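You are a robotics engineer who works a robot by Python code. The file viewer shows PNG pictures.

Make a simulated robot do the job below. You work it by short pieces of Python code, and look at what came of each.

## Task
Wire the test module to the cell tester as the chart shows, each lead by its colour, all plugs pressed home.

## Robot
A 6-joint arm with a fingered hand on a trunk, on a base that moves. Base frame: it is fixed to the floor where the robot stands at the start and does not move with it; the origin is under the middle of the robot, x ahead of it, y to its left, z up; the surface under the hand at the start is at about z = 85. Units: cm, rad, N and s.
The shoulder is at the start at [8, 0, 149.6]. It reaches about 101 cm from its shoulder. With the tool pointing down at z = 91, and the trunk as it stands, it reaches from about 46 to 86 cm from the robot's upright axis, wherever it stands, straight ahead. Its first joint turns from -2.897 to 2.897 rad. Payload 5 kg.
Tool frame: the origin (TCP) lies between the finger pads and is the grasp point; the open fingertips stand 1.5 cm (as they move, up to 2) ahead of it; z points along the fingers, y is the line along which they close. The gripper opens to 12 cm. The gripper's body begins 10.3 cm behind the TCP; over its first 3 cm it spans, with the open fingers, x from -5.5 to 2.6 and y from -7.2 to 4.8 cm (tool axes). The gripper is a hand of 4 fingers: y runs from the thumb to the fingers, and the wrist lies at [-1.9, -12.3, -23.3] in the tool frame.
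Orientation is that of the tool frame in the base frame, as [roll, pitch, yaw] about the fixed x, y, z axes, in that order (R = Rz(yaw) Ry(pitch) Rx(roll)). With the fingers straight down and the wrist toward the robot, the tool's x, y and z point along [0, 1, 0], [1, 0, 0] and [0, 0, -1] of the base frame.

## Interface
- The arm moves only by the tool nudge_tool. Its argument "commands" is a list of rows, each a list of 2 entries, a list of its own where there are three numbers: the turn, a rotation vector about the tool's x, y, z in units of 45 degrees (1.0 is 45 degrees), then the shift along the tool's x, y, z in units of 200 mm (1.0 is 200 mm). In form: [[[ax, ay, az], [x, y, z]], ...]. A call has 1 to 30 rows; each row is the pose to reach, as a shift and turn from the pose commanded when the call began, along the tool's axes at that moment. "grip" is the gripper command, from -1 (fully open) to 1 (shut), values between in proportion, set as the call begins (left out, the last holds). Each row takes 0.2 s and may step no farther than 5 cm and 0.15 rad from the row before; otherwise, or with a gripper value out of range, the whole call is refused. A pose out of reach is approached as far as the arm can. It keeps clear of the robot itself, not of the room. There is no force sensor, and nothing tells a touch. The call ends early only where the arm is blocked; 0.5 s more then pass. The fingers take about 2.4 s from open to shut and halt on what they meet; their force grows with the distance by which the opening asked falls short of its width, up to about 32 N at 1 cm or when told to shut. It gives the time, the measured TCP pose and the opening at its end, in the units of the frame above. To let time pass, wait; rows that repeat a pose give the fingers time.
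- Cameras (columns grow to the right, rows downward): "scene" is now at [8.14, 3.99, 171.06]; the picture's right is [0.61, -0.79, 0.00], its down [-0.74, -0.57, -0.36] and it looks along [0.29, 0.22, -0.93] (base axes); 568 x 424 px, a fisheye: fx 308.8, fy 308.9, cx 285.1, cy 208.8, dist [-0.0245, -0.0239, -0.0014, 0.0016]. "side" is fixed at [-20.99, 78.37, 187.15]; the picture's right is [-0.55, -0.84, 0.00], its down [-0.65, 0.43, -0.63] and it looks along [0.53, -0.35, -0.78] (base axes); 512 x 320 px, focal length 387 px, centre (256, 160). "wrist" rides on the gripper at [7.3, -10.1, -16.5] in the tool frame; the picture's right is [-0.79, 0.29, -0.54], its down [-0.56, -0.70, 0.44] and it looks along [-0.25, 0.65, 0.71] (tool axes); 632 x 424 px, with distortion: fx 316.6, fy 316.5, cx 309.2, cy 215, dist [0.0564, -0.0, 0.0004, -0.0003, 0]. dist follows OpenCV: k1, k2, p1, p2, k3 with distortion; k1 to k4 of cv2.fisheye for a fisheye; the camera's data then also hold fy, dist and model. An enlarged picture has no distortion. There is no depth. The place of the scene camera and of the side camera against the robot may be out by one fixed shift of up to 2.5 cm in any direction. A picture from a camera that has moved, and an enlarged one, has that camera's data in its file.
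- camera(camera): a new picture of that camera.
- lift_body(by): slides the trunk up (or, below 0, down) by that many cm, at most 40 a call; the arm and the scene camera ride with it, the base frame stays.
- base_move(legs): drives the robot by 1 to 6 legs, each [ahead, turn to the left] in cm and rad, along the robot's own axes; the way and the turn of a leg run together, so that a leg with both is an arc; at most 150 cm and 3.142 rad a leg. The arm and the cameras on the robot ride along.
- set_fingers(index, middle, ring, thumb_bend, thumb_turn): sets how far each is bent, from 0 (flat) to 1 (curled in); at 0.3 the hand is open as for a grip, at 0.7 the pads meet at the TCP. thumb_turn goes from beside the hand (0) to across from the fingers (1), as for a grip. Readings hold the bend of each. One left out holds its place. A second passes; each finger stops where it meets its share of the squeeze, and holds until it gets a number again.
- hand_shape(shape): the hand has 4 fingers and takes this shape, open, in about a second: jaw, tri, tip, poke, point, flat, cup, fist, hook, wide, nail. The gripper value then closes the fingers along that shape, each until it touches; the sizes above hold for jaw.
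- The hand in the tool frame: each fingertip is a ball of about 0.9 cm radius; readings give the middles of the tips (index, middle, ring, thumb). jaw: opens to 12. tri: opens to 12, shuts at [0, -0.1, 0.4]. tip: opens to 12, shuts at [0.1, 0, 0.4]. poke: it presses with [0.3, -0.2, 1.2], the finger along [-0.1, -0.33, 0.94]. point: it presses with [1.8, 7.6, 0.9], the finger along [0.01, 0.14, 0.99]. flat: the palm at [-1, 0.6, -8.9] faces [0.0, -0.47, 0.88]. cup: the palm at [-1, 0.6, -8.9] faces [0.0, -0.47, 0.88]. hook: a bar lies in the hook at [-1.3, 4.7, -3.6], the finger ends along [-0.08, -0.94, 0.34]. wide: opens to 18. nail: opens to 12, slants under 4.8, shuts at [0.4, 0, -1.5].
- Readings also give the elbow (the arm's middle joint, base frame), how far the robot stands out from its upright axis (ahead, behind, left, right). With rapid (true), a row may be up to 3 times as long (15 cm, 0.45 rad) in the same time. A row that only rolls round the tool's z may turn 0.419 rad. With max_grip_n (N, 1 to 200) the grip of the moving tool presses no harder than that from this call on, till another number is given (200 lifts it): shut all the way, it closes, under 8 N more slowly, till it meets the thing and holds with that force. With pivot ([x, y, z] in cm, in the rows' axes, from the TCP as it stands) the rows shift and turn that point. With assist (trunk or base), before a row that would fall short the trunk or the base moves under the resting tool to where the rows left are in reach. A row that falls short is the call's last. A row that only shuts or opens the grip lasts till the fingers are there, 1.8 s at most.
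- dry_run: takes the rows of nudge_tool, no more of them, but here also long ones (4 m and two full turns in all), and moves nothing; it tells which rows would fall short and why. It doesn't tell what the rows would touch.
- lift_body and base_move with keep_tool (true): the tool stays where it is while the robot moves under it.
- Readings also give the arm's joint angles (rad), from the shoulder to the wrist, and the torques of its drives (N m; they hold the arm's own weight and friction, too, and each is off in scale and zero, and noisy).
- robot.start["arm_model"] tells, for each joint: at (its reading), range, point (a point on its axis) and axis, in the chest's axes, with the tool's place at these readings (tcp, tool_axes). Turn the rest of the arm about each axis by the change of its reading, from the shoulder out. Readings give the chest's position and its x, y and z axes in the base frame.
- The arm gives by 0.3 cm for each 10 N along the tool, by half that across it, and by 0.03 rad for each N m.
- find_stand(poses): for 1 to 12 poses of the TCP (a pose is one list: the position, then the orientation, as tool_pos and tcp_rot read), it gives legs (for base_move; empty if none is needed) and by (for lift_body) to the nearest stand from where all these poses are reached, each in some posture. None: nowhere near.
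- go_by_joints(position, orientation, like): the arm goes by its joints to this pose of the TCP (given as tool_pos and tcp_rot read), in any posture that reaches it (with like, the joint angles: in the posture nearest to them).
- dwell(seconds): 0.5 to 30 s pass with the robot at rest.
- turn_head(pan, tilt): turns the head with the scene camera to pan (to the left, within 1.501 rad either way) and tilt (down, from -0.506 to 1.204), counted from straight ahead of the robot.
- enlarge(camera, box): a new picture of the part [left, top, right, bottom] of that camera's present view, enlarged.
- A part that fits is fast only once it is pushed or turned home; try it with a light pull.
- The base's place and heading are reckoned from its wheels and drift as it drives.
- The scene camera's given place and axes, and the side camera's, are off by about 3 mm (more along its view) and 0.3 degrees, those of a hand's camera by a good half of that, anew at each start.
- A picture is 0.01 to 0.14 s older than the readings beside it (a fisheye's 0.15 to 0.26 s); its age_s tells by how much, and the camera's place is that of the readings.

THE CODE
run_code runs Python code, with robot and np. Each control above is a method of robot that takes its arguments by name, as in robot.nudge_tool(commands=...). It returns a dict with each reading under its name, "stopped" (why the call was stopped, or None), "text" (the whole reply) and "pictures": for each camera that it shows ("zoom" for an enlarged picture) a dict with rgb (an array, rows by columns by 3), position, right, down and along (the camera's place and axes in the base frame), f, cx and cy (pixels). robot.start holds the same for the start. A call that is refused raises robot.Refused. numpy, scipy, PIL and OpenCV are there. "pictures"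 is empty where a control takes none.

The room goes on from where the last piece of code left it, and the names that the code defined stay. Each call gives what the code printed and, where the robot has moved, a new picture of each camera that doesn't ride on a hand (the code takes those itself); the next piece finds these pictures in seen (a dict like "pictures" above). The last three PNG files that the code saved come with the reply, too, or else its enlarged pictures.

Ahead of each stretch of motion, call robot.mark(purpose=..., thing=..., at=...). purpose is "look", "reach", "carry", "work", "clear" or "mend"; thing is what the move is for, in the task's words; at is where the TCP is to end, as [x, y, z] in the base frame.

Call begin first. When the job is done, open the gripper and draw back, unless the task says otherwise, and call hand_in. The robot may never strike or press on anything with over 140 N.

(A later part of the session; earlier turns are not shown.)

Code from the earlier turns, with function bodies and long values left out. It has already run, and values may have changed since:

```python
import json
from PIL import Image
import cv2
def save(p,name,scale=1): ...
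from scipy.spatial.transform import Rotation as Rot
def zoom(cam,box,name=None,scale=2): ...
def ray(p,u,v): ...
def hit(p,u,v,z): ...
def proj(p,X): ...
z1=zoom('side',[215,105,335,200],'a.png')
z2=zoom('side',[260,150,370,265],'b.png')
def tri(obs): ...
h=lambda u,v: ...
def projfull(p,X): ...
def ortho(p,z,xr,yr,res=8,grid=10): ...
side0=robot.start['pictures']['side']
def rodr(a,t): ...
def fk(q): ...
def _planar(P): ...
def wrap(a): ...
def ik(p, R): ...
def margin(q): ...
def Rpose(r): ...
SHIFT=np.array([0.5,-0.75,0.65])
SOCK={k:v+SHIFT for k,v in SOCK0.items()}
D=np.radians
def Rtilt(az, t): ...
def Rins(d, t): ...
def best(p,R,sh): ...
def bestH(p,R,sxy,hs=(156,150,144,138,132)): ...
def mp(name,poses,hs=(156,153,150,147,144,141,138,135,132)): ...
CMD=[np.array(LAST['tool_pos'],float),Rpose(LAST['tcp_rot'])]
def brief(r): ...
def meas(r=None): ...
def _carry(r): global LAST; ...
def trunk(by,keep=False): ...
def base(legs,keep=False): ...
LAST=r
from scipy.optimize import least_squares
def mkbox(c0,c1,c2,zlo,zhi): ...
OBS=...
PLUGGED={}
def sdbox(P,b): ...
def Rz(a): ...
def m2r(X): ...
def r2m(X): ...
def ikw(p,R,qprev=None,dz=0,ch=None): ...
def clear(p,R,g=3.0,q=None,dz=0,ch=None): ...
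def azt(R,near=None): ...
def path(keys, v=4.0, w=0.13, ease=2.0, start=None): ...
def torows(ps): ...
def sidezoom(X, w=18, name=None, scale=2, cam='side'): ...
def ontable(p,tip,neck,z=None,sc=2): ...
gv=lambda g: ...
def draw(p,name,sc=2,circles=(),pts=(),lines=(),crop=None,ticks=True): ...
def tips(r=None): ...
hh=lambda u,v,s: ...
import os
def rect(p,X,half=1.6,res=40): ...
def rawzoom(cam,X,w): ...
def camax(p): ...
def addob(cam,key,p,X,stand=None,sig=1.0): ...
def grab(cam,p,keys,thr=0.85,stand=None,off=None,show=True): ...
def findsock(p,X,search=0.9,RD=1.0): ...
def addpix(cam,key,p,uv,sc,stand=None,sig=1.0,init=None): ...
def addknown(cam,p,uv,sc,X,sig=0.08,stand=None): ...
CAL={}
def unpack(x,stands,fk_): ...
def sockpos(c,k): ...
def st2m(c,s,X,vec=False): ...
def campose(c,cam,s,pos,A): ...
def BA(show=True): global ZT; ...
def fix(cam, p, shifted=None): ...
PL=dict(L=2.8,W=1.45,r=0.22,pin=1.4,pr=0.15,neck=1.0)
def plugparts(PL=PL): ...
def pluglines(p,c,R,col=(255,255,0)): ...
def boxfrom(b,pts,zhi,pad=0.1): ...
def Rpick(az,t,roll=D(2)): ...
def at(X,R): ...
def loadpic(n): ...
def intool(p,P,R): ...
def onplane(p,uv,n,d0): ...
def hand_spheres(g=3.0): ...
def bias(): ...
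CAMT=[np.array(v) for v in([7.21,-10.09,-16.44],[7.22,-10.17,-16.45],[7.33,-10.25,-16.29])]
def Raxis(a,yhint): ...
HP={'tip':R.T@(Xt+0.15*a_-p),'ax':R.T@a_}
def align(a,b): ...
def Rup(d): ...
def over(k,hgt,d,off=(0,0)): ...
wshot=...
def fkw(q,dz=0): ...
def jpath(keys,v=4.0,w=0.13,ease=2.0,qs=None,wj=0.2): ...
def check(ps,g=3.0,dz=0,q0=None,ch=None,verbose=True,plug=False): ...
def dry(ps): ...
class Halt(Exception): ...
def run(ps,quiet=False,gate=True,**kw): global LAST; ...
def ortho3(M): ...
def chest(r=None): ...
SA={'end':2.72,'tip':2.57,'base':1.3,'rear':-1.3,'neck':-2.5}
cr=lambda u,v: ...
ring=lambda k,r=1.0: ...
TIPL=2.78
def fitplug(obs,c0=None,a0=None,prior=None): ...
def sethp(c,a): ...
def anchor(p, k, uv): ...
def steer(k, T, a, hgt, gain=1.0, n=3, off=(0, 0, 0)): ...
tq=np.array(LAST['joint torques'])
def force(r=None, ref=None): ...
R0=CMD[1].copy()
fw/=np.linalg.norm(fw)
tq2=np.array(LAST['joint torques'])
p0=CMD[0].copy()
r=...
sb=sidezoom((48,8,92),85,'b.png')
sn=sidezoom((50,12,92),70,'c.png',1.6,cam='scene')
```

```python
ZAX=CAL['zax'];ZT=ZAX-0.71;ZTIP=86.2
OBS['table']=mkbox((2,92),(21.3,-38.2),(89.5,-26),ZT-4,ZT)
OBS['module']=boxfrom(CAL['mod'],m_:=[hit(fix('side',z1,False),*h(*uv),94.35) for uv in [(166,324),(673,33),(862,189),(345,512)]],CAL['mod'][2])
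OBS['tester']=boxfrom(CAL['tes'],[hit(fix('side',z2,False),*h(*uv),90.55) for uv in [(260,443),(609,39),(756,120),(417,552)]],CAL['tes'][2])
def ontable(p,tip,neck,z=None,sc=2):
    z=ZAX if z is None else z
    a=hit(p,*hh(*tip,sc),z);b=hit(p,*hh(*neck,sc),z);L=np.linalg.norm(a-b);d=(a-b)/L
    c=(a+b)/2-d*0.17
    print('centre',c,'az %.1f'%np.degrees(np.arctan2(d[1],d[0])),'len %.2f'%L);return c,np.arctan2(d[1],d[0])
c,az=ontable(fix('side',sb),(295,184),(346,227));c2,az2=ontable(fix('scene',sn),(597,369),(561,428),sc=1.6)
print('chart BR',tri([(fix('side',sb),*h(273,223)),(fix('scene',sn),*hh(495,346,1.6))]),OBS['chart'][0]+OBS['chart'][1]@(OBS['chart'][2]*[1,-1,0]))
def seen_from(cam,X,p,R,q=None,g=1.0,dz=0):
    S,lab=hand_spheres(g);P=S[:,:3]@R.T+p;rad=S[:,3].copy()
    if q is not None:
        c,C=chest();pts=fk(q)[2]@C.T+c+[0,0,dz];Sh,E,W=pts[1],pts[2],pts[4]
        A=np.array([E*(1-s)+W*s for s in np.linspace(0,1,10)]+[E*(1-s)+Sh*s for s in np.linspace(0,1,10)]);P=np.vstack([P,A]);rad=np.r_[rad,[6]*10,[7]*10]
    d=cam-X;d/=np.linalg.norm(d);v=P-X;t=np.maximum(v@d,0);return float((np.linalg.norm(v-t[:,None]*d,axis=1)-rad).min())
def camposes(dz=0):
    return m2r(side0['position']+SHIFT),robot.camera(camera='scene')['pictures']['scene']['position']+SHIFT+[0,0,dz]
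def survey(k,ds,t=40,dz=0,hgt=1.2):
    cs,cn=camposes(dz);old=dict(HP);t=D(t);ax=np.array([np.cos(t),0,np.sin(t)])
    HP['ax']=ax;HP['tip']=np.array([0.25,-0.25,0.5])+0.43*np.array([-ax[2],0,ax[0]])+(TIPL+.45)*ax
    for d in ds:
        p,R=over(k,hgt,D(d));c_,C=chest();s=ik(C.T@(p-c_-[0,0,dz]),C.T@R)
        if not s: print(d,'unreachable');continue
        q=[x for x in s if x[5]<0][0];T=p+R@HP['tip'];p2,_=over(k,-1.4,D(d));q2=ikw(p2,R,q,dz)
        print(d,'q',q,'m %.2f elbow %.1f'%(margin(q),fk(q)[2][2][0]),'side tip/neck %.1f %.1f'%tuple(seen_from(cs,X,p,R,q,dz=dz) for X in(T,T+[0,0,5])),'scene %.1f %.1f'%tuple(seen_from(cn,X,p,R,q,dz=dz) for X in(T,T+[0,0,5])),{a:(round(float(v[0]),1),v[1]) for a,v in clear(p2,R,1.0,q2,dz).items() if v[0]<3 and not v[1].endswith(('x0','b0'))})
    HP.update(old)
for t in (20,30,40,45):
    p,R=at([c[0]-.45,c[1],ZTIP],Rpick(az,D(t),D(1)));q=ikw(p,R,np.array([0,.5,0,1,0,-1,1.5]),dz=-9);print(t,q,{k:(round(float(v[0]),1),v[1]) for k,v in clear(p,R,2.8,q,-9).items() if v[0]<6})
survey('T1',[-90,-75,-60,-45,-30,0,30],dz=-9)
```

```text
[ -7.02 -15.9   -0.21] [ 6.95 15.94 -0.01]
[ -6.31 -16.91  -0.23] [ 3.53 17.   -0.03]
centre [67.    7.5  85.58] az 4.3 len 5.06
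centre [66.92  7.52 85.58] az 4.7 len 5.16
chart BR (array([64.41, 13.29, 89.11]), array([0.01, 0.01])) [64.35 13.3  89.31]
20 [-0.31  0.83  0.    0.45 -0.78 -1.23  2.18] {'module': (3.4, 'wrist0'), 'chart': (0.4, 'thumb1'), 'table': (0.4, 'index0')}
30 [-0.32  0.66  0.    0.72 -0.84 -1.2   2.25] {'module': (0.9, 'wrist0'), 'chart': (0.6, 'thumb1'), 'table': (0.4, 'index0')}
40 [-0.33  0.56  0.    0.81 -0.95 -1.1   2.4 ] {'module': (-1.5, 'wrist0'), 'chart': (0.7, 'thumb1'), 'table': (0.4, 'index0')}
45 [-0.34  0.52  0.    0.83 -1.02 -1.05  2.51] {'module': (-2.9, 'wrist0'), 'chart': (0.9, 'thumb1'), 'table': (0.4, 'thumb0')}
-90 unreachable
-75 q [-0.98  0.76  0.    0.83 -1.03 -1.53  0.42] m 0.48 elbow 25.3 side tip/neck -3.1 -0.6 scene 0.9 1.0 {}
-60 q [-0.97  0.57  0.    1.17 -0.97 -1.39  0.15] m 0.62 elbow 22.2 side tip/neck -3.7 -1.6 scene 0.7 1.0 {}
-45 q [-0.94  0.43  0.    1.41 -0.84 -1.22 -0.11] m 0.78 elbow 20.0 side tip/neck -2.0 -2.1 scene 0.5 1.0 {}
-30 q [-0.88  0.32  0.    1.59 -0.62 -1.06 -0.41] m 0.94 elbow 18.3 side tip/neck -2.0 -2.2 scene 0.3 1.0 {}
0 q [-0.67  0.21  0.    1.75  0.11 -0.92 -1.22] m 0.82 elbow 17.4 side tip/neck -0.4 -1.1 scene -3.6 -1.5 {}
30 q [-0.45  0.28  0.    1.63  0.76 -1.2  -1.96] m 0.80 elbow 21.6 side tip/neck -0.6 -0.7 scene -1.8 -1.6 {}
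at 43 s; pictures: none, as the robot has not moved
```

```python
c=(c+c2)/2;az=(az+az2)/2;a_=np.array([np.cos(az),np.sin(az),0]);tt=D(28)
g=c-0.45*a_;g[2]=ZTIP
hov=at(g+[-2.5,-2,4.5],Rpick(az,tt-D(4),0))
top=(hov[0]+[0,0,9],hov[1])
k1=(np.array([27,4,103.]),Rtilt(D(205),D(-45)));k2=(np.array([46,-1,110.]),Rtilt(D(105),D(-5)))
ps=jpath([k1,k2,top],v=4.5,w=0.14,wj=0.26);m,q=check(ps,2.4);print(np.array([p for p,R in ps])[::4])
print({k:(round(float(v[0]),1),v[1]) for k,v in clear(*hov,2.4,q,-9).items()})
robot.mark(purpose='reach',thing='purple lead, second plug',at=g.tolist())
if m>0.03:
    run(ps,grip=gv(2.4));trunk(-9)
    wz=sidezoom((c+meas()[0])/2,90,'a.png',1.5,cam='wrist');sb=sidezoom(c+[0,0,3],50,'b.png')
```

```text
33 rows; margin (0.09, 6.0, 0.0) elbow x 2.5 max dq 0.21 q end [-0.29  0.57  0.    1.05 -0.73 -1.42  1.96] {'tester': (4.5, 'thumb0', 0), 'plugs': (2.7, 'index0/9', 0)}
[[ 26.3   10.61  96.24]
 [ 26.78   3.61 102.51]
 [ 28.25  -0.2  100.5 ]
 [ 34.4   -2.52 102.53]
 [ 42.62  -1.83 107.51]
 [ 49.65   0.01 112.13]
 [ 56.62   2.26 112.66]
 [ 62.69   4.52 107.78]
 [ 63.82   5.41 100.07]]
{'module': (4.8, 'wrist0'), 'tester': (16.2, 'arm'), 'chart': (4.5, 'thumb0'), 'table': (4.9, 'index0'), 'plugs': (13.0, 'arm/9')}
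DRY: would fall short: row 26, 27, 28, 29, 30 (row 26: joint 6 at its end (1 is at the shoulder); short by 2.1 cm and 2.74 rad; another posture of the arm reaches the last pose; with assist the robot looks for a place from which the rows are in reach)
fingertips at the last pose, as now bent (base frame): [[64.3, 3.2, 99.7], [60.5, 5.7, 104.8], [58.1, 6.0, 104.7], [63.8, 8.0, 99.8]]
Traceback (most recent call last):
  File "code52", line 11, in <module>
    run(ps,grip=gv(2.4));trunk(-9)
    ~~~^^^^^^^^^^^^^^^^^
  File "code38", line 45, in run
    if gate and len(ps)>2 and not dry(ps): raise Halt('dry run falls short')
                                           ^^^^^^^^^^^^^^^^^^^^^^^^^^^^^^^^^
Halt: dry run falls short
at 43 s; pictures: scene, side
```

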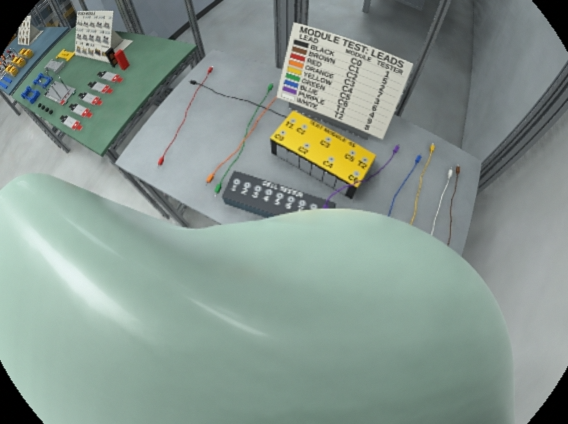

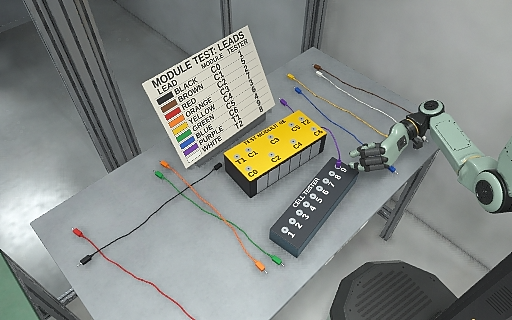

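```python
def torows(ps):
    out=[];prev=np.zeros(3)
    for p,R in ps:
        v=Rot.from_matrix(CMD[1].T@R).as_rotvec();n=np.linalg.norm(v)
        if n>1e-6: v=min((v*(n+k*2*np.pi)/n for k in(0,-1,1)),key=lambda u:np.linalg.norm(u-prev))
        prev=v;out.append([(v/(np.pi/4)).tolist(),(CMD[1].T@(p-CMD[0])/20).tolist()])
    return out
k1=(np.array([29,3,102.]),Rtilt(D(200),D(-50)));k2=(np.array([46,-1,107.]),Rtilt(D(115),D(-12)))
ps=path([k1,k2,top],v=4.5,w=0.145);m,q=check(ps,2.4);print(np.array([p for p,R in ps])[::4])
if m>0.02:
    run(ps,grip=gv(2.4));trunk(-9)
    wz=sidezoom((c+meas()[0])/2,90,'a.png',1.5,cam='wrist');sb=sidezoom(c+[0,0,3],50,'b.png')
```

```text
31 rows; margin (0.09, 6.0, 0.0) elbow x 1.6 max dq 0.21 q end [-0.29  0.57  0.    1.05 -0.73 -1.42  1.96] {'tester': (4.2, 'thumb0', 0), 'plugs': (2.5, 'index0/9', 0)}
[[ 26.32  10.52  95.95]
 [ 29.74   2.53 102.54]
 [ 35.43   0.36 105.17]
 [ 41.88  -0.77 106.68]
 [ 47.69  -0.95 106.95]
 [ 52.98  -0.12 106.09]
 [ 57.99   1.72 104.13]
 [ 62.69   4.55 101.03]]
t 49.9 pos [63.81, 5.32, 100.2] err [-0.01 -0.09  0.13] rot err [-0.0, -0.004, 0.002] gap 2.44 tips [-0.03, 2.1, 0.59] [-0.07, -2.14, 0.27]
t 51.5 stopped None pos [63.82, 5.4, 91.16] rot [3.141, -0.422, 0.082] gap 2.44 q [-0.284, 0.565, 0.0, 1.061, -0.726, -1.412, 1.955] chest [-13.36, 0.01, 145.86] base [-13.59, -0.2, 0.005]
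at 52 s; pictures: scene, side, a.png, b.png
```

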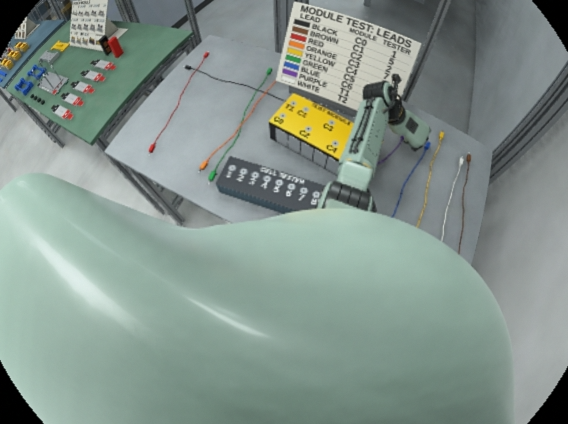

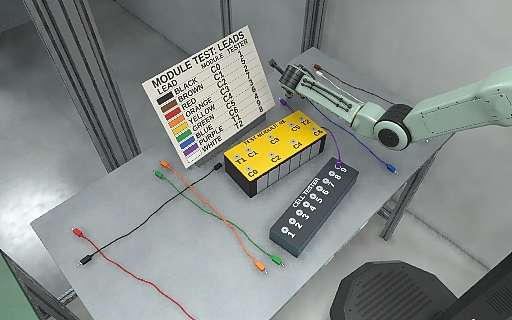

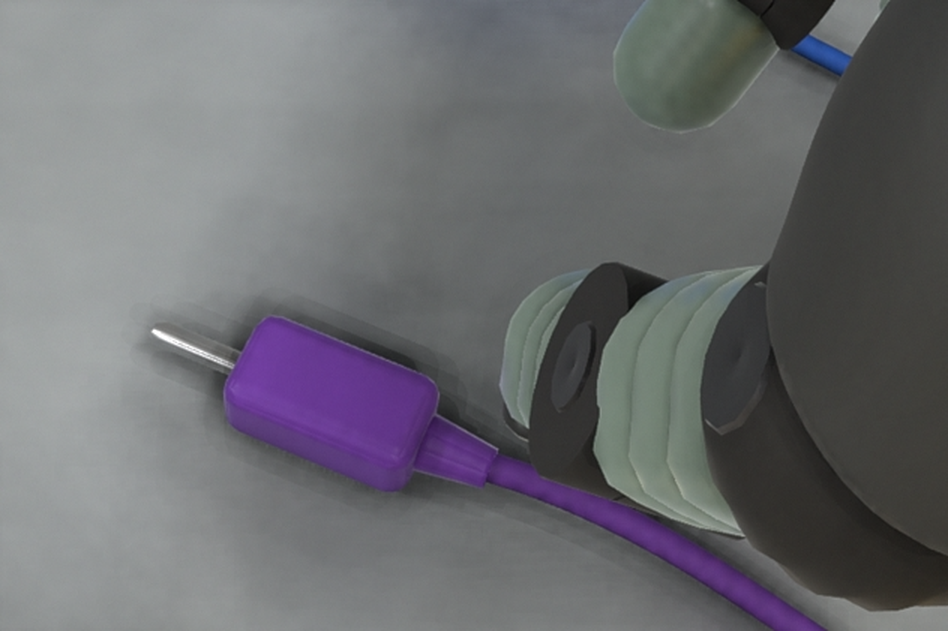

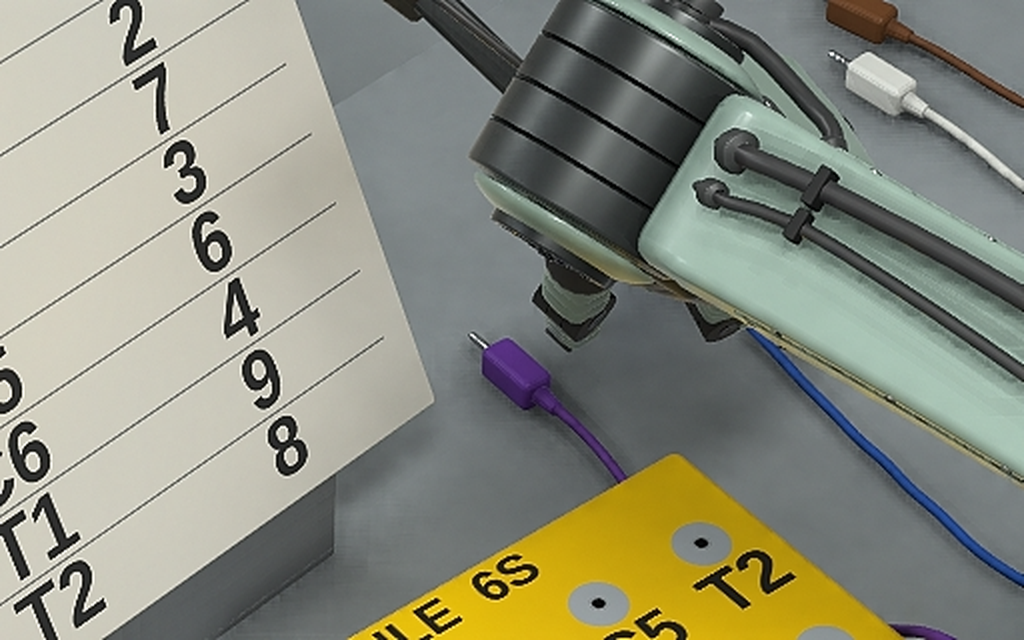

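```python
def hand_now(wpic):
    # tool position, averaged over the reading and the wrist camera's place
    p,R=meas();return (p+wpic['position']-R@np.mean(CAMT,0))/2,R
def pickup(c,az,t,wpic,side=0.0,back=0.45,roll=1.0,z=None,N=10,g=2.4,via=(-0.6,0,1.6),go=True):
    a_=np.array([np.cos(az),np.sin(az),0]);l_=np.array([-a_[1],a_[0],0])
    G=np.array(c,float)-back*a_+side*l_;G[2]=ZTIP+0.02 if z is None else z
    b=hand_now(wpic)[0]-CMD[0];b=b*0.8
    R=Rpick(az,t,D(roll))
    ps=path([at(G+via[0]*a_+via[1]*l_+[0,0,via[2]]-b,R),at(G-b,R)],v=1.5,w=0.1);m,q=check(ps,g)
    if not go: return
    run(ps);print('tips',tips()[[0,3]].round(2).tolist(),'aim',G)
    r=run([(CMD[0],CMD[1])],grip=1,max_grip_n=N);return r
print(np.mean(CAMT,0))
c,az=ontable(fix('wrist',wz),(149,330),(491,468),sc=1.5)
pickup(c,az,D(28),wz,side=-0.15,via=(-0.6,-0.3,1.6))
wz=wshot('a.png');sb=sidezoom(c+[0,0,2],42,'b.png')
```

```text
[  7.3  -10.19 -16.45]
centre [67.07  7.37 85.58] az 3.7 len 5.18
6 rows; margin (0.61, 5.0, 0.0) elbow x 32.4 max dq 0.11 q end [-0.31  0.7   0.    0.65 -0.83 -1.21  2.24] {'module': (1.5, 'wrist0', 5), 'chart': (0.8, 'thumb1', 5), 'table': (0.4, 'index0', 5)}
t 53.2 pos [66.57, 7.24, 86.73] err [ 0.11 -0.02  0.23] rot err [0.002, -0.003, -0.0] gap 2.45 tips [-0.03, 2.1, 0.59] [-0.07, -2.14, 0.27]
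tips [[66.96, 5.15, 86.23], [66.5, 9.38, 86.43]] aim [66.63  7.19 86.22]
t 54.7 pos [66.54, 7.23, 86.68] err [ 0.08 -0.03  0.18] rot err [0.002, -0.001, -0.0] gap 1.19 tips [0.22, 1.4, 0.49] [0.15, -1.55, 0.28]
at 55 s; pictures: scene, side, a.png, b.png
```

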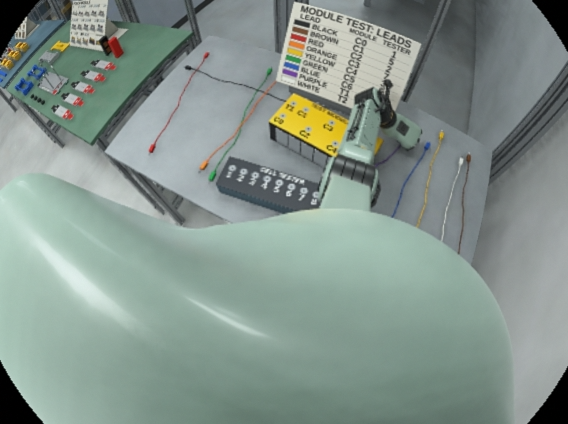

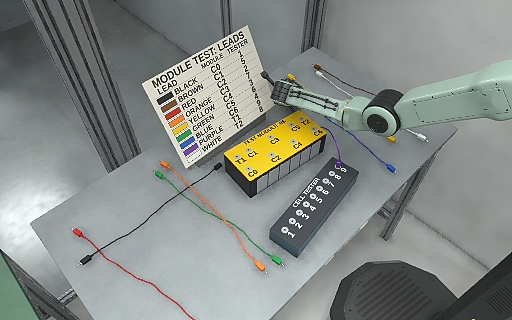

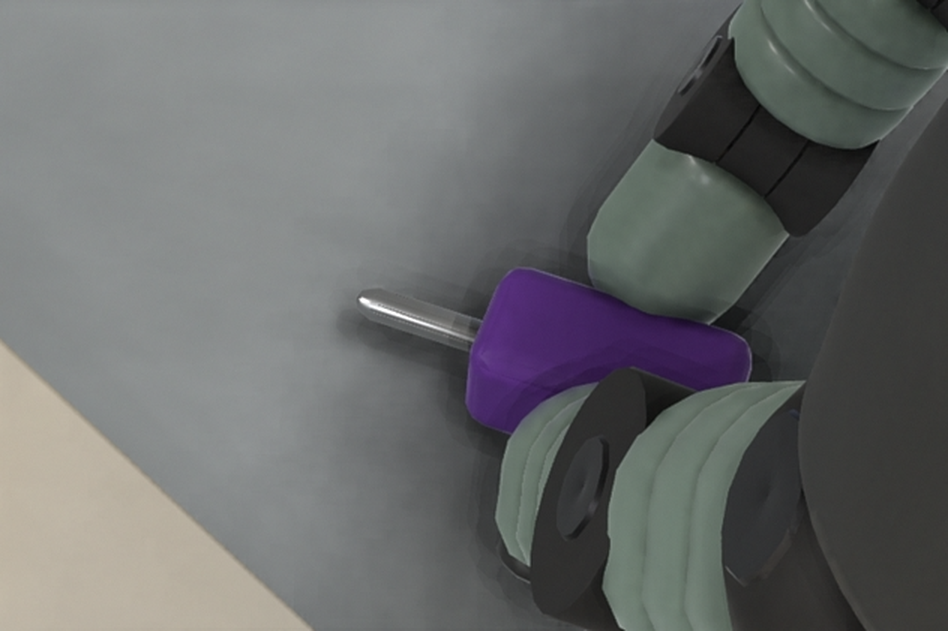

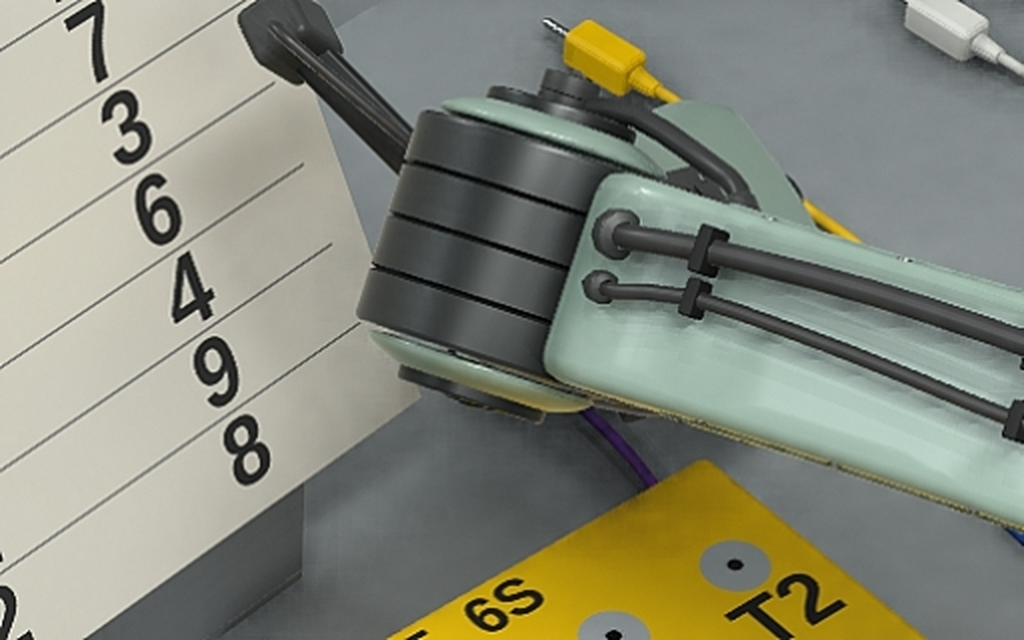

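```python
def flat_in_hand(wpic,tip,base,sc=1.5):
    w=fix('wrist',wpic);A=hit(w,*hh(*tip,sc),ZAX);B=hit(w,*hh(*base,sc),ZAX);a=(A-B)/np.linalg.norm(A-B)
    c=A-SA['tip']*a;p,R=hand_now(wpic);HP['tip']=R.T@(c+TIPL*a-p);HP['ax']=R.T@a
    print('az %.1f len %.2f'%(np.degrees(np.arctan2(a[1],a[0])),np.linalg.norm(A-B)),'in hand: centre',R.T@(c-p),'tip',HP['tip'],'axis',HP['ax']);return c,a
flat_in_hand(wz,(373,304),(482,336))
robot.mark(purpose='carry',thing='purple lead, second plug, to module socket T1',at=(SOCK['T1']+[0,0,2]).tolist())
dd=D(-60);kf=over('T1',1.5,dd)
ks=[(CMD[0]+[-0.4,-0.3,1.6],CMD[1]),(np.array([61,4.5,95.]),Rtilt(D(12),D(24))),(np.array([50,9,104.]),Rtilt(D(50),D(2))),(np.array([42,23,106.]),Rtilt(D(95),D(-35))),(kf[0]+[-2.5,-2,3],Rtilt(D(118),D(-58))),kf]
ps=path(ks,v=3.5,w=0.13);m,q=check(ps,1.2,plug=True)
if m>0.03:
    run(ps[:4]);w1=wshot('c.png',1.0)
```

```text
az 5.6 len 1.21 in hand: centre [0.02 0.21 1.18] tip [2.47 0.11 2.49] axis [ 0.88 -0.03  0.47]
26 rows; margin (0.12, 5.0, 13.0) elbow x 20.1 max dq 0.24 q end [-1.03  0.6   0.    1.01 -1.19 -1.39  0.23] {'module': (1.9, 'wrist0', 0), 'chart': (1.5, 'thumb1', 0), 'table': (1.2, 'index0', 0), 'pin': (0.5, 'table', 0)}
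t 56.8 pos [61.53, 4.49, 94.74] err [ 0.12 -0.04  0.17] rot err [-0.003, -0.002, 0.004] gap 1.01 tips [0.22, 1.4, 0.49] [-0.05, -1.45, 0.37]
at 57 s; pictures: scene, side, c.png
```

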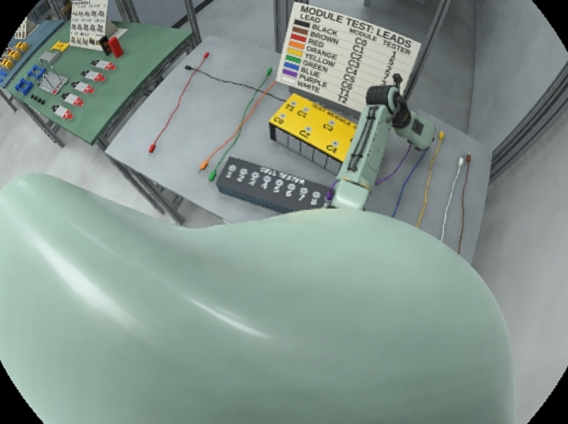

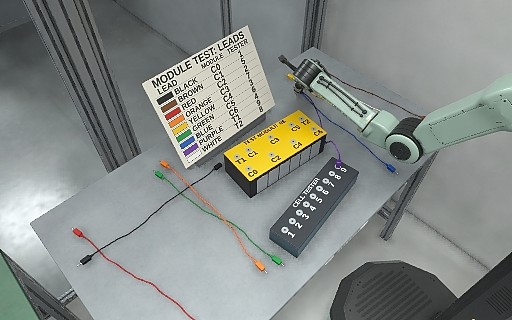

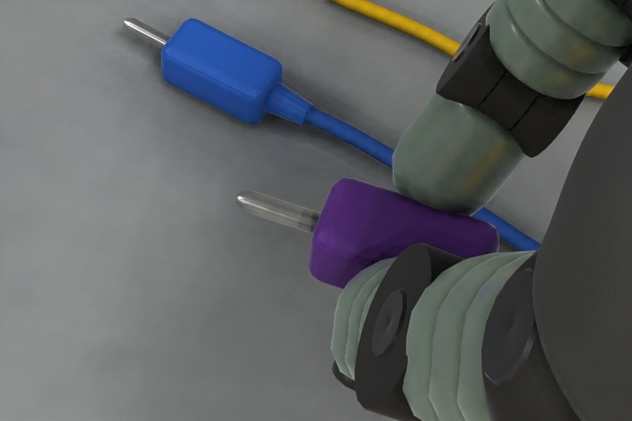

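```python
def along_ray_to(y):
    cc=HP['tip']-TIPL*HP['ax'];cam=np.mean(CAMT,0);s=(y-cam[1])/(cc[1]-cam[1]);HP['tip']=cam+(HP['tip']-cam)*s;print('tip',HP['tip'])
along_ray_to(-0.03)
kf=over('T1',1.5,dd);kf=(kf[0]-bias()*.6,kf[1])
ks=[(np.array([50,9,104.]),Rtilt(D(50),D(2))),(np.array([42,23,106.]),Rtilt(D(95),D(-35))),(kf[0]+[-2.5,-2,3],Rtilt(D(118),D(-58))),kf]
ps=path(ks,v=3.5,w=0.13);m,q=check(ps,1.2,plug=True)
run(ps)
def views(k,cam2,sc2=4,zc=2.2):
    global wz,p2,OFF2
    wz=wshot('a.png')
    X=SOCK[k]+[0,0,zc]
    p2=sidezoom(X if cam2=='side' else m2r(X),42 if cam2=='side' else 46,cam=cam2)
    f=fix(cam2,p2);uv=(projfull(f,m2r(X))+.5)*sc2;OFF2=(int(max(0,uv[0]-350)),int(max(0,uv[1]-350)),sc2,cam2)
    draw(p2,'b.png',sc2,crop=(OFF2[0],OFF2[1],OFF2[0]+700,OFF2[1]+700))
views('T1','scene',5)
```

```text
tip [ 2.58 -0.12  2.05]
23 rows; margin (0.12, 5.0, 10.0) elbow x 20.0 max dq 0.18 q end [-1.02  0.6   0.    1.   -1.2  -1.38  0.24] {'module': (3.5, 'index0', 22), 'pin': (1.4, 'module', 22)}
t 62.8 pos [46.61, 40.78, 99.12] err [-0.15  0.03  0.02] rot err [0.004, -0.002, -0.001] gap 1.0 tips [0.22, 1.4, 0.49] [0.1, -1.48, 0.42]
at 63 s; pictures: scene, side, a.png, b.png
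```

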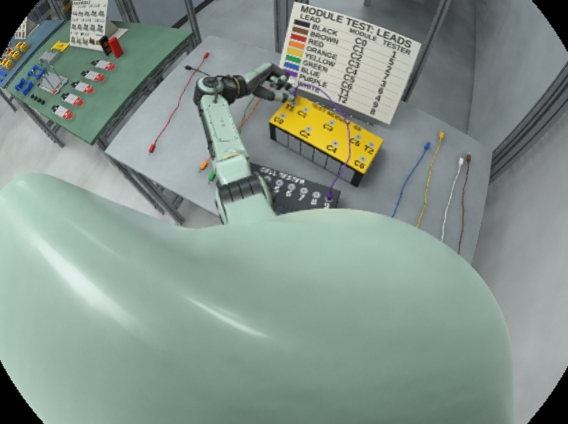

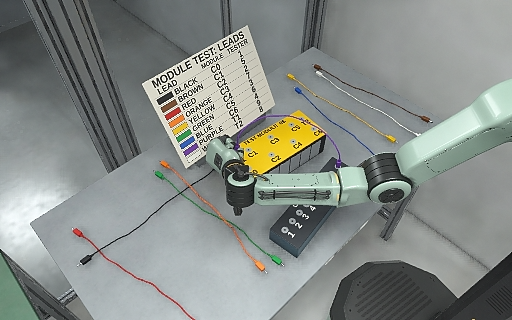

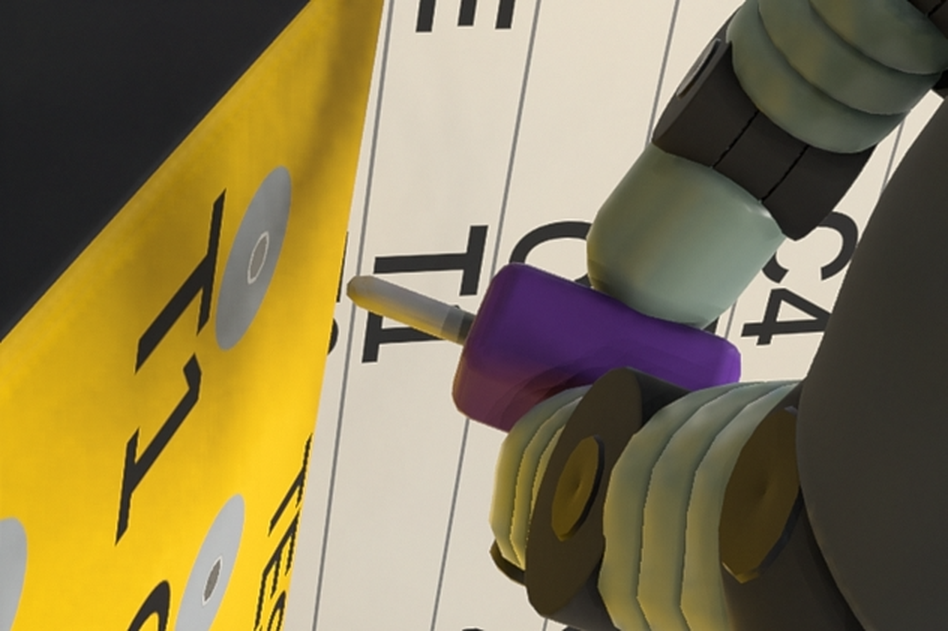

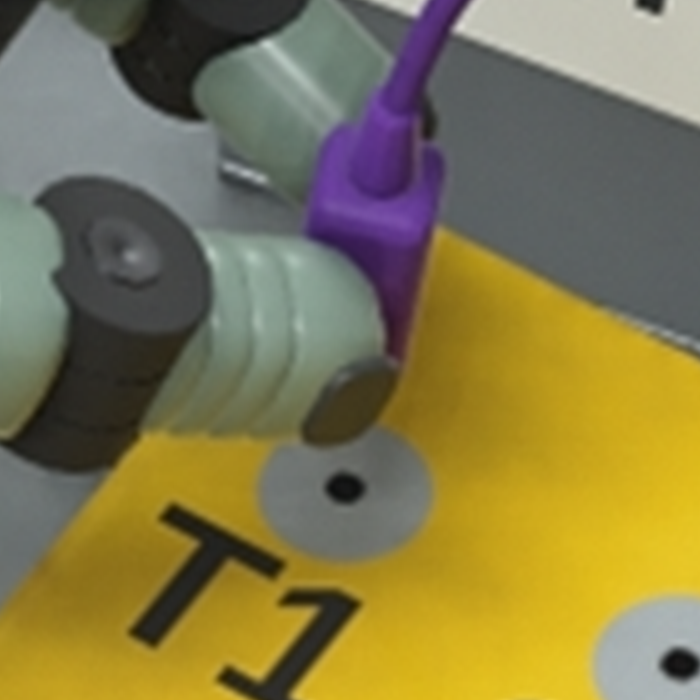

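```python
PL.update(n0=0.40,n1=0.27,ch=0.17)
_sph=np.array([[np.cos(a)*np.cos(b),np.sin(a)*np.cos(b),np.sin(b)] for a in np.linspace(0,2*np.pi,24,endpoint=False) for b in np.linspace(-np.pi/2,np.pi/2,13)])
_sg=np.array([[sx,sy,sz] for sx in(-1,1) for sy in(-1,1) for sz in(-1,1)],float)
def plugparts(PL=PL):
    L,W,r=PL['L'],PL['W'],PL['r']
    body=(_sg[:,None]*np.array([L/2-r,W/2-r,W/2-r])+r*_sph[None]).reshape(-1,3)
    a=np.linspace(0,2*np.pi,24,endpoint=False);ring=lambda x,rr:np.stack([x+0*a,rr*np.cos(a),rr*np.sin(a)],1)
    pin=np.vstack([ring(L/2,PL['pr']),ring(L/2+PL['pin']-PL['ch'],PL['pr']),ring(L/2+PL['pin'],PL['pr']*.45)])
    neck=np.vstack([ring(-L/2,PL['n0']),ring(-L/2-PL['neck'],PL['n1'])])
    return body,pin,neck
def fingerballs():
    p,R=meas();F=np.array(LAST['fingertips']);S,lab=hand_spheres(max(0.,F[0,1]-F[3,1]-1.8))
    S[:12,:3]+=F[0]-S[0,:3];S[12:20,:3]+=F[3]-S[12,:3]
    S[12:20,3]+=0.12
    return S[:,:3]@R.T+p,S[:,3]
def edgepts(pic,c,R,k,balls,PL=PL,step=0.07):
    im=cv2.GaussianBlur(np.asarray(pic['rgb']).astype(np.float32),(0,0),0.7);im=np.sqrt(im+8)*16;H,W=im.shape[:2];out=[]
    parts=plugparts(PL);hulls=[]
    for P in parts:
        X=P@R.T+c;uv=projfull(pic,X).astype(np.float32);i=cv2.convexHull(uv,returnPoints=False)[:,0];hulls.append((i,uv[i]))
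    ppc=pic['f']/((c-pic['position'])@pic['along'])
    for n,(P,(i,uv)) in enumerate(zip(parts,hulls)):
        cen=uv.mean(0);Pl=P[i];cl=np.r_[0,np.cumsum(np.linalg.norm(np.roll(uv,-1,0)-uv,axis=1))]
        for s in np.arange(0,cl[-1],max(1.5,step*ppc)):
            j=np.searchsorted(cl,s,'right')-1;j2=(j+1)%len(i);f=(s-cl[j])/(cl[j+1]-cl[j]+1e-9)
            u=uv[j]*(1-f)+uv[j2]*f;t=uv[j2]-uv[j];nn=np.array([t[1],-t[0]]);nn/=np.linalg.norm(nn)+1e-9
            if nn@(u-cen)<0: nn=-nn
            Xl=Pl[j]*(1-f)+Pl[j2]*f;X=R@Xl+c
            if any(cv2.pointPolygonTest(hulls[m][1],(float(u[0]),float(u[1])),True)>-0.06*ppc for m in range(3) if m!=n and not(n==2 and m==0 and (pic['position']-c)@R[:,0]<-3 and Xl[0]<-1.6)): continue
            if n==2 and (Xl[0]<-PL['L']/2-PL['neck']+.03): continue
            if balls is not None:
                d=pic['position']-X;d/=np.linalg.norm(d);v=balls[0]-X;tt=np.maximum(v@d,0)
                if (np.linalg.norm(v-tt[:,None]*d,axis=1)-balls[1]).min()<0.12: continue
            kk=max(2.,k*ppc);ss=np.arange(-kk,kk+.01,0.25);Q=u+ss[:,None]*nn
            if Q.min()<1 or Q[:,0].max()>W-2 or Q[:,1].max()>H-2: continue
            pr=cv2.remap(im,Q[None,:,0].astype(np.float32),Q[None,:,1].astype(np.float32),cv2.INTER_LINEAR)[0]
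            dp=pr[4:]-pr[:-4];g=np.sqrt((dp**2).sum(1)+3*((dp-dp.mean(1,keepdims=True))**2).sum(1));sm=ss[2:-2]
            m=int(np.argmax(g*np.exp(-.5*(sm/kk/.9)**2)))
            if g[m]<5 or m==0 or m==len(g)-1: continue
            w=g[max(0,m-3):m+4]**3;e=(sm[max(0,m-3):m+4]*w).sum()/w.sum()
            out.append((n,i[j],i[j2],f,u+e*nn,nn,ppc))
    return out
def fitedge(pics,c,R,balls,sched=(0.2,0.14,0.09,0.06),extra=None,free=(),PL=PL,show=True):
    PL=dict(PL)
    for k in sched:
        E=[edgepts(p,c,R,k,balls,PL) for p in pics]
        def un(x):
            P2=dict(PL);P2.update({n:PL[n]+x[6+i] for i,n in enumerate(free)});return c+x[:3],R@Rot.from_rotvec(x[3:6]).as_matrix(),P2
        parts0=plugparts(PL)
        def res(x):
            c2,R2,P2=un(x);parts=plugparts(P2) if free else parts0;r=[]
            for p,Ep in zip(pics,E):
                if not Ep: continue
                Xl=np.array([parts[n][a]*(1-f)+parts[n][b]*f for n,a,b,f,*_ in Ep]);uv=projfull(p,Xl@R2.T+c2)
                e=((uv-np.array([o[4] for o in Ep]))*np.array([o[5] for o in Ep])).sum(1)/Ep[0][6]
                r+=list(e/(0.02 if Ep[0][6]>35 else 0.035))
            r+=list(x[:3]/0.5)+list(x[3:6]/0.2)+list(x[6:]/0.1)
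            if extra: r+=extra(c2,R2)
            return np.array(r)
        so=least_squares(res,np.zeros(6+len(free)),loss='cauchy');c,R,PL=un(so.x)
    n=sum(len(e) for e in E)
    if show:
        cov=np.linalg.pinv(so.jac.T@so.jac);G=np.c_[np.eye(3),-R@np.array([[0,0,0],[0,0,-TIPL],[0,TIPL,0]])];st=np.sqrt(np.diag(G@cov[:6,:6]@G.T))
        print('edge fit: n',[len(e) for e in E],'inliers %.2f'%np.mean(np.abs(so.fun[:n])<1.5),'sd tip',st)
    return c,R,PL,E
def showfit(pic,c,R,E,name,sc,crop=None,lines=()):
    im=draw(pic,None,sc,lines=pluglines(pic,c,R)+list(lines))
    for o in E: cv2.circle(im,tuple(int(round((x+.5)*sc-.5)) for x in o[4]),1,(255,0,0),-1)
    if crop: im=im[crop[1]:crop[3],crop[0]:crop[2]]
    if name: Image.fromarray(im).save(name)
    return im
fs=sorted(os.listdir('pics'));cand=[f[:-5] for f in fs if f.endswith('zoom.json') and abs(json.load(open('pics/'+f))['position'][2]-109)<4 and json.load(open('pics/'+f))['position'][0]>55]
print(cand);wp=fix('wrist',loadpic(cand[0]))
c0,az0=ontable(wp,(149,330),(491,468),sc=1.5)
ct,Rt,P2,E=fitedge([wp],c0,Rz(az0),None,extra=lambda c,R:[(c[2]-85.7)/0.005,R[2,0]/0.01,R[2,1]/0.01],free=('L','W','r','pin','pr','n0','n1'))
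print(ct,{k:round(float(v),3) for k,v in P2.items()});_PL=dict(PL);PL.update(P2)
showfit(wp,ct,Rt,E[0],'a.png',2.2,(150,400,800,780));
```

```text
['179_zoom', '190_zoom']
centre [67.07  7.37 85.58] az 3.7 len 5.18
edge fit: n [164] inliers 1.00 sd tip [0.   0.01 0.03]
[67.02  7.41 85.7 ] {'L': 2.767, 'W': 1.382, 'r': 0.312, 'pin': 1.364, 'pr': 0.045, 'neck': 1.05, 'n0': 0.407, 'n1': 0.262, 'ch': 0.17}
at 63 s; pictures: a.png
```

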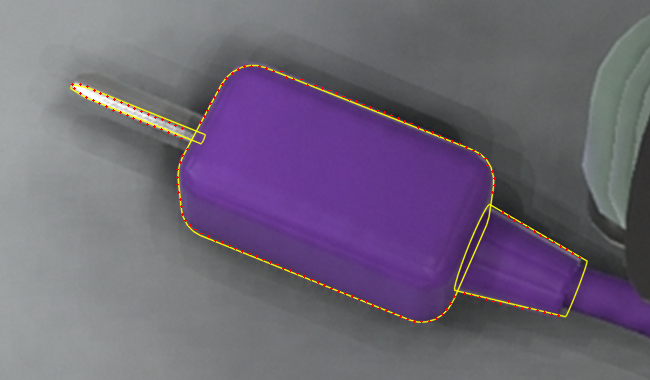

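```python
PL.update(L=2.8,W=1.4,r=0.31,pin=1.4,pr=0.17,neck=1.03,n0=0.41,n1=0.265);TIPL=2.8;SA.update(end=2.8,tip=2.63)
_edgepts=edgepts
def edgepts(pic,c,R,k,balls,PL=PL):
    A=_edgepts(pic,c,R,k,balls,PL)
    if k>0.1: return [o for o in A if o[0]!=1]
    return A
def ringfit(pic,k,uv0=None,RD=1.0):
    # centre pixel of the ring of socket k, from its outline
    X=m2r(SOCK[k]);uvp=projfull(pic,X);off=np.zeros(2) if uv0 is None else np.array(uv0)-uvp
    im=cv2.GaussianBlur(np.asarray(pic['rgb']).astype(np.float32),(0,0),0.7);H,W=im.shape[:2]
    th=np.linspace(0,2*np.pi,90,endpoint=False);U=projfull(pic,X+RD*np.stack([np.cos(th),np.sin(th),0*th],1))
    T=np.roll(U,-1,0)-np.roll(U,1,0);N=np.stack([T[:,1],-T[:,0]],1);N/=np.linalg.norm(N,axis=1)[:,None];N*=np.sign(((U-uvp)*N).sum(1))[:,None]
    ppc=pic['f']/((X-pic['position'])@pic['along'])
    S=lambda Q:cv2.remap(im,Q[...,0].astype(np.float32),Q[...,1].astype(np.float32),cv2.INTER_LINEAR)
    def score(o):
        a=S((U+o-1.2*N)[None])[0];b=S((U+o+1.2*N)[None])[0];d=(a-b)[:,2] if not k.isdigit() else (a-b).mean(1)
        return np.clip(d,-10,30).mean()
    rng=(0.35 if uv0 is None else 0.1)*ppc;g=np.arange(-rng,rng+.01,1.0)
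    off=max((off+[a,b] for a in g for b in g),key=score);sc=score(off)
    for it in range(2):
        ss=np.arange(-3,3.01,.25);Q=(U+off)[:,None]+ss[None,:,None]*N[:,None];pr=S(Q);pr=pr[...,2] if not k.isdigit() else pr.mean(-1)
        g=np.maximum(pr[:,:-4]-pr[:,4:],0)**3;ok=g.max(1)>8**3;e=(g*ss[2:-2]).sum(1)/(g.sum(1)+1e-9)
        so=least_squares(lambda x:np.r_[(N[ok]@x[:2]+x[2]-e[ok])/0.4,x[2]/0.5],np.zeros(3),loss='cauchy');off=off+so.x[:2]
    return uvp+off,sc
def assess(k,cam2=None,uvw=None,uv2=None,init=None,sched=(0.22,0.15,0.09,0.06),ba=True,ypr=0.15):
    global PC,PR
    p,R=meas();w=fix('wrist',wz);uv,s=ringfit(w,k,uvw)
    if ba and s>14: addpix('wrist',k,wz,uv,1,sig=2.0)
    w,e=anchor(w,k,uv);pics=[w];txt='anchor wrist %s score %.0f'%(e,s)
    if cam2:
        f=fix(cam2,p2)
        if cam2=='scene' or uv2 is not None:
            uv,s=ringfit(f,k,uv2)
            if s>10: f,e=anchor(f,k,uv)
            txt+=' | %s %s score %.0f'%(cam2,e,s)
        pics.append(f)
    print(txt)
    if init is None: a=R@HP['ax'];c=p+R@HP['tip']-TIPL*a;Rp=Raxis(a,R@HP.get('y',np.array([0,1.,0])))
    else: c,Rp=init
    F=np.array(LAST['fingertips']);ym=(F[0,1]+F[3,1])/2
    ex=lambda c,R2:[((R.T@(c-p))[1]-ym)/ypr]
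    c,Rp,_,E=fitedge(pics,c,Rp,fingerballs(),sched,extra=ex);PC,PR=c,Rp;a=Rp[:,0];sethp(c,a);HP['y']=R.T@Rp[:,1];T=c+TIPL*a
    print('pinch y %.2f'%ym,'tip - socket',T-m2r(SOCK[k]),'tilt deg',np.degrees(a[:2]).round(1))
    rg=lambda:[ring(k)]
    A=showfit(w,c,Rp,E[0],None,1.2,lines=rg())
    if cam2:
        sc2=4;uv=(projfull(pics[1],c+[0,0,-.5])+.5)*sc2;x0=int(np.clip(uv[0]-200,0,None));y0=int(np.clip(uv[1]-252,0,None))
        B=showfit(pics[1],c,Rp,E[1],None,sc2,(x0,y0,x0+400,y0+A.shape[0]),lines=rg());B=np.pad(B,((0,A.shape[0]-B.shape[0]),(0,0),(0,0)));A=np.hstack([A,B])
    Image.fromarray(A).save('a.png');return T,a
T,a=assess('T1','scene')
```

```text
anchor wrist [ 0.01  0.08 -0.12] score 30 | scene [0.02 0.02 0.03] score 27
edge fit: n [0, 48] inliers 0.88 sd tip [0.14 0.09 0.16]
in hand: centre [ 0.07 -0.06  0.81] tip [ 2.41 -0.16  2.34] axis [ 0.84 -0.04  0.55]
pinch y -0.04 tip - socket [-0.09 -0.24  1.43] tilt deg [ 2.5 -4.3]
at 63 s; pictures: a.png
```

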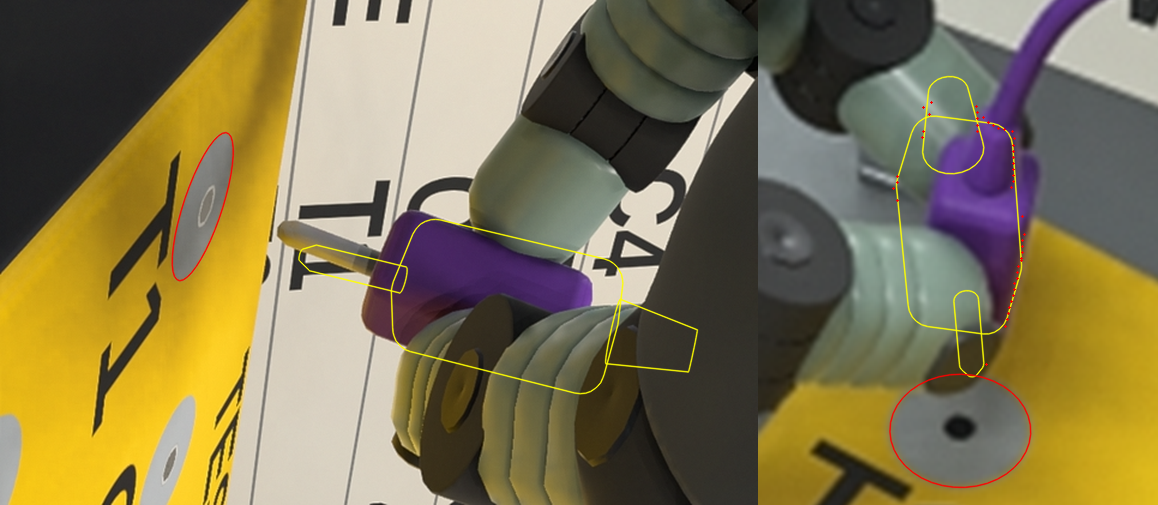

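```python
def fingerballs():
    p,R=meas();F=np.array(LAST['fingertips']);S,lab=hand_spheres(max(0.,F[0,1]-F[3,1]-1.8))
    S[:12,:3]+=F[0]-S[0,:3];S[12:20,:3]+=F[3]-S[12,:3];S[12:20,3]+=0.08;S=S[:56]
    return S[:,:3]@R.T+p,S[:,3]
def clicks(k,W,B=None,cam2=None):
    # W: {'tip':(u,v),..} in a.png (1.5x); B: the same in b.png
    w=fix('wrist',wz);w,e=anchor(w,k,ringfit(w,k)[0]);obs=[(w,hh(*uv,1.5),n) for n,uv in W.items()]
    if B:
        f=fix(OFF2[3],p2);obs+=[(f,hh(uv[0]+OFF2[0],uv[1]+OFF2[1],OFF2[2]),n,0.05) for n,uv in B.items()]
    p,R=meas();F=np.array(LAST['fingertips']);ym=(F[0,1]+F[3,1])/2
    c,a,f=fitplug(obs,prior=lambda c,a:[((R.T@(c-p))[1]-ym)/0.12])
    return c,Raxis(a,R@HP.get('y',np.array([0,1.,0])))
HP.pop('y',None);HP['ax']=np.array([0.88,-0.03,0.47]);HP['tip']=np.array([2.58,-0.12,2.05])
ini=clicks('T1',{'tip':(363,290),'base':(477,330)},{'neck':(397,110),'rear':(381,172)})
T,a=assess('T1','scene',init=ini,sched=(0.15,0.09,0.06),ba=False)
```

```text
anchor wrist [ 0.01  0.08 -0.12] score 30 | scene [0.02 0.02 0.03] score 27
edge fit: n [85, 69] inliers 0.92 sd tip [0.03 0.02 0.01]
in hand: centre [ 0.31 -0.07  1.13] tip [ 2.93 -0.13  2.11] axis [ 0.94 -0.02  0.35]
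pinch y -0.04 tip - socket [-0.27  0.17  1.08] tilt deg [-3.  7.]
at 63 s; pictures: a.png
```

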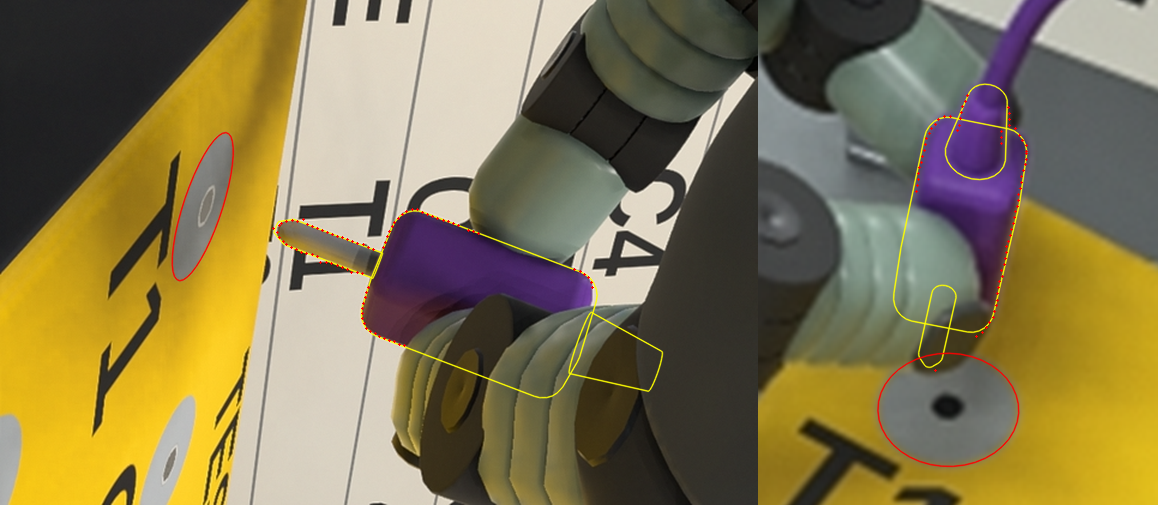

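```python
def look(k,cam2=None,**kw):
    global wz,p2
    wz=wshot()
    if cam2:
        X=SOCK[k]+[0,0,2.0];p2=sidezoom(X if cam2=='side' else m2r(X),42 if cam2=='side' else 46,cam=cam2)
    return assess(k,cam2,**kw)
def athome(k,ps,hgt):
    p,R=ps[-1];p=p-[0,0,hgt+1.4];print('at home',{a:(round(float(v[0]),1),v[1]) for a,v in clear(p,R,1.0,ikw(p,R)).items() if v[0]<4})
ps=steer('T1',T,a,0.35,n=3);athome('T1',ps,0.35)
run(ps);T,a=look('T1','scene')
```

```text
at home {'module': (1.0, 'index0')}
t 64.0 pos [46.79, 41.01, 98.31] err [-0.06 -0.01  0.03] rot err [0.003, 0.002, -0.003] gap 1.16 tips [0.22, 1.4, 0.49] [0.13, -1.51, 0.27]
anchor wrist [ 0.02  0.05 -0.07] score 29 | scene [0.03 0.01 0.02] score 20
edge fit: n [87, 75] inliers 0.95 sd tip [0.02 0.01 0.01]
in hand: centre [ 0.41 -0.04  1.13] tip [ 3.02 -0.07  2.15] axis [ 0.93 -0.01  0.37]
pinch y -0.06 tip - socket [ 0.13 -0.01  0.27] tilt deg [ 0.8 -0.5]
at 64 s; pictures: scene, side, a.png
```

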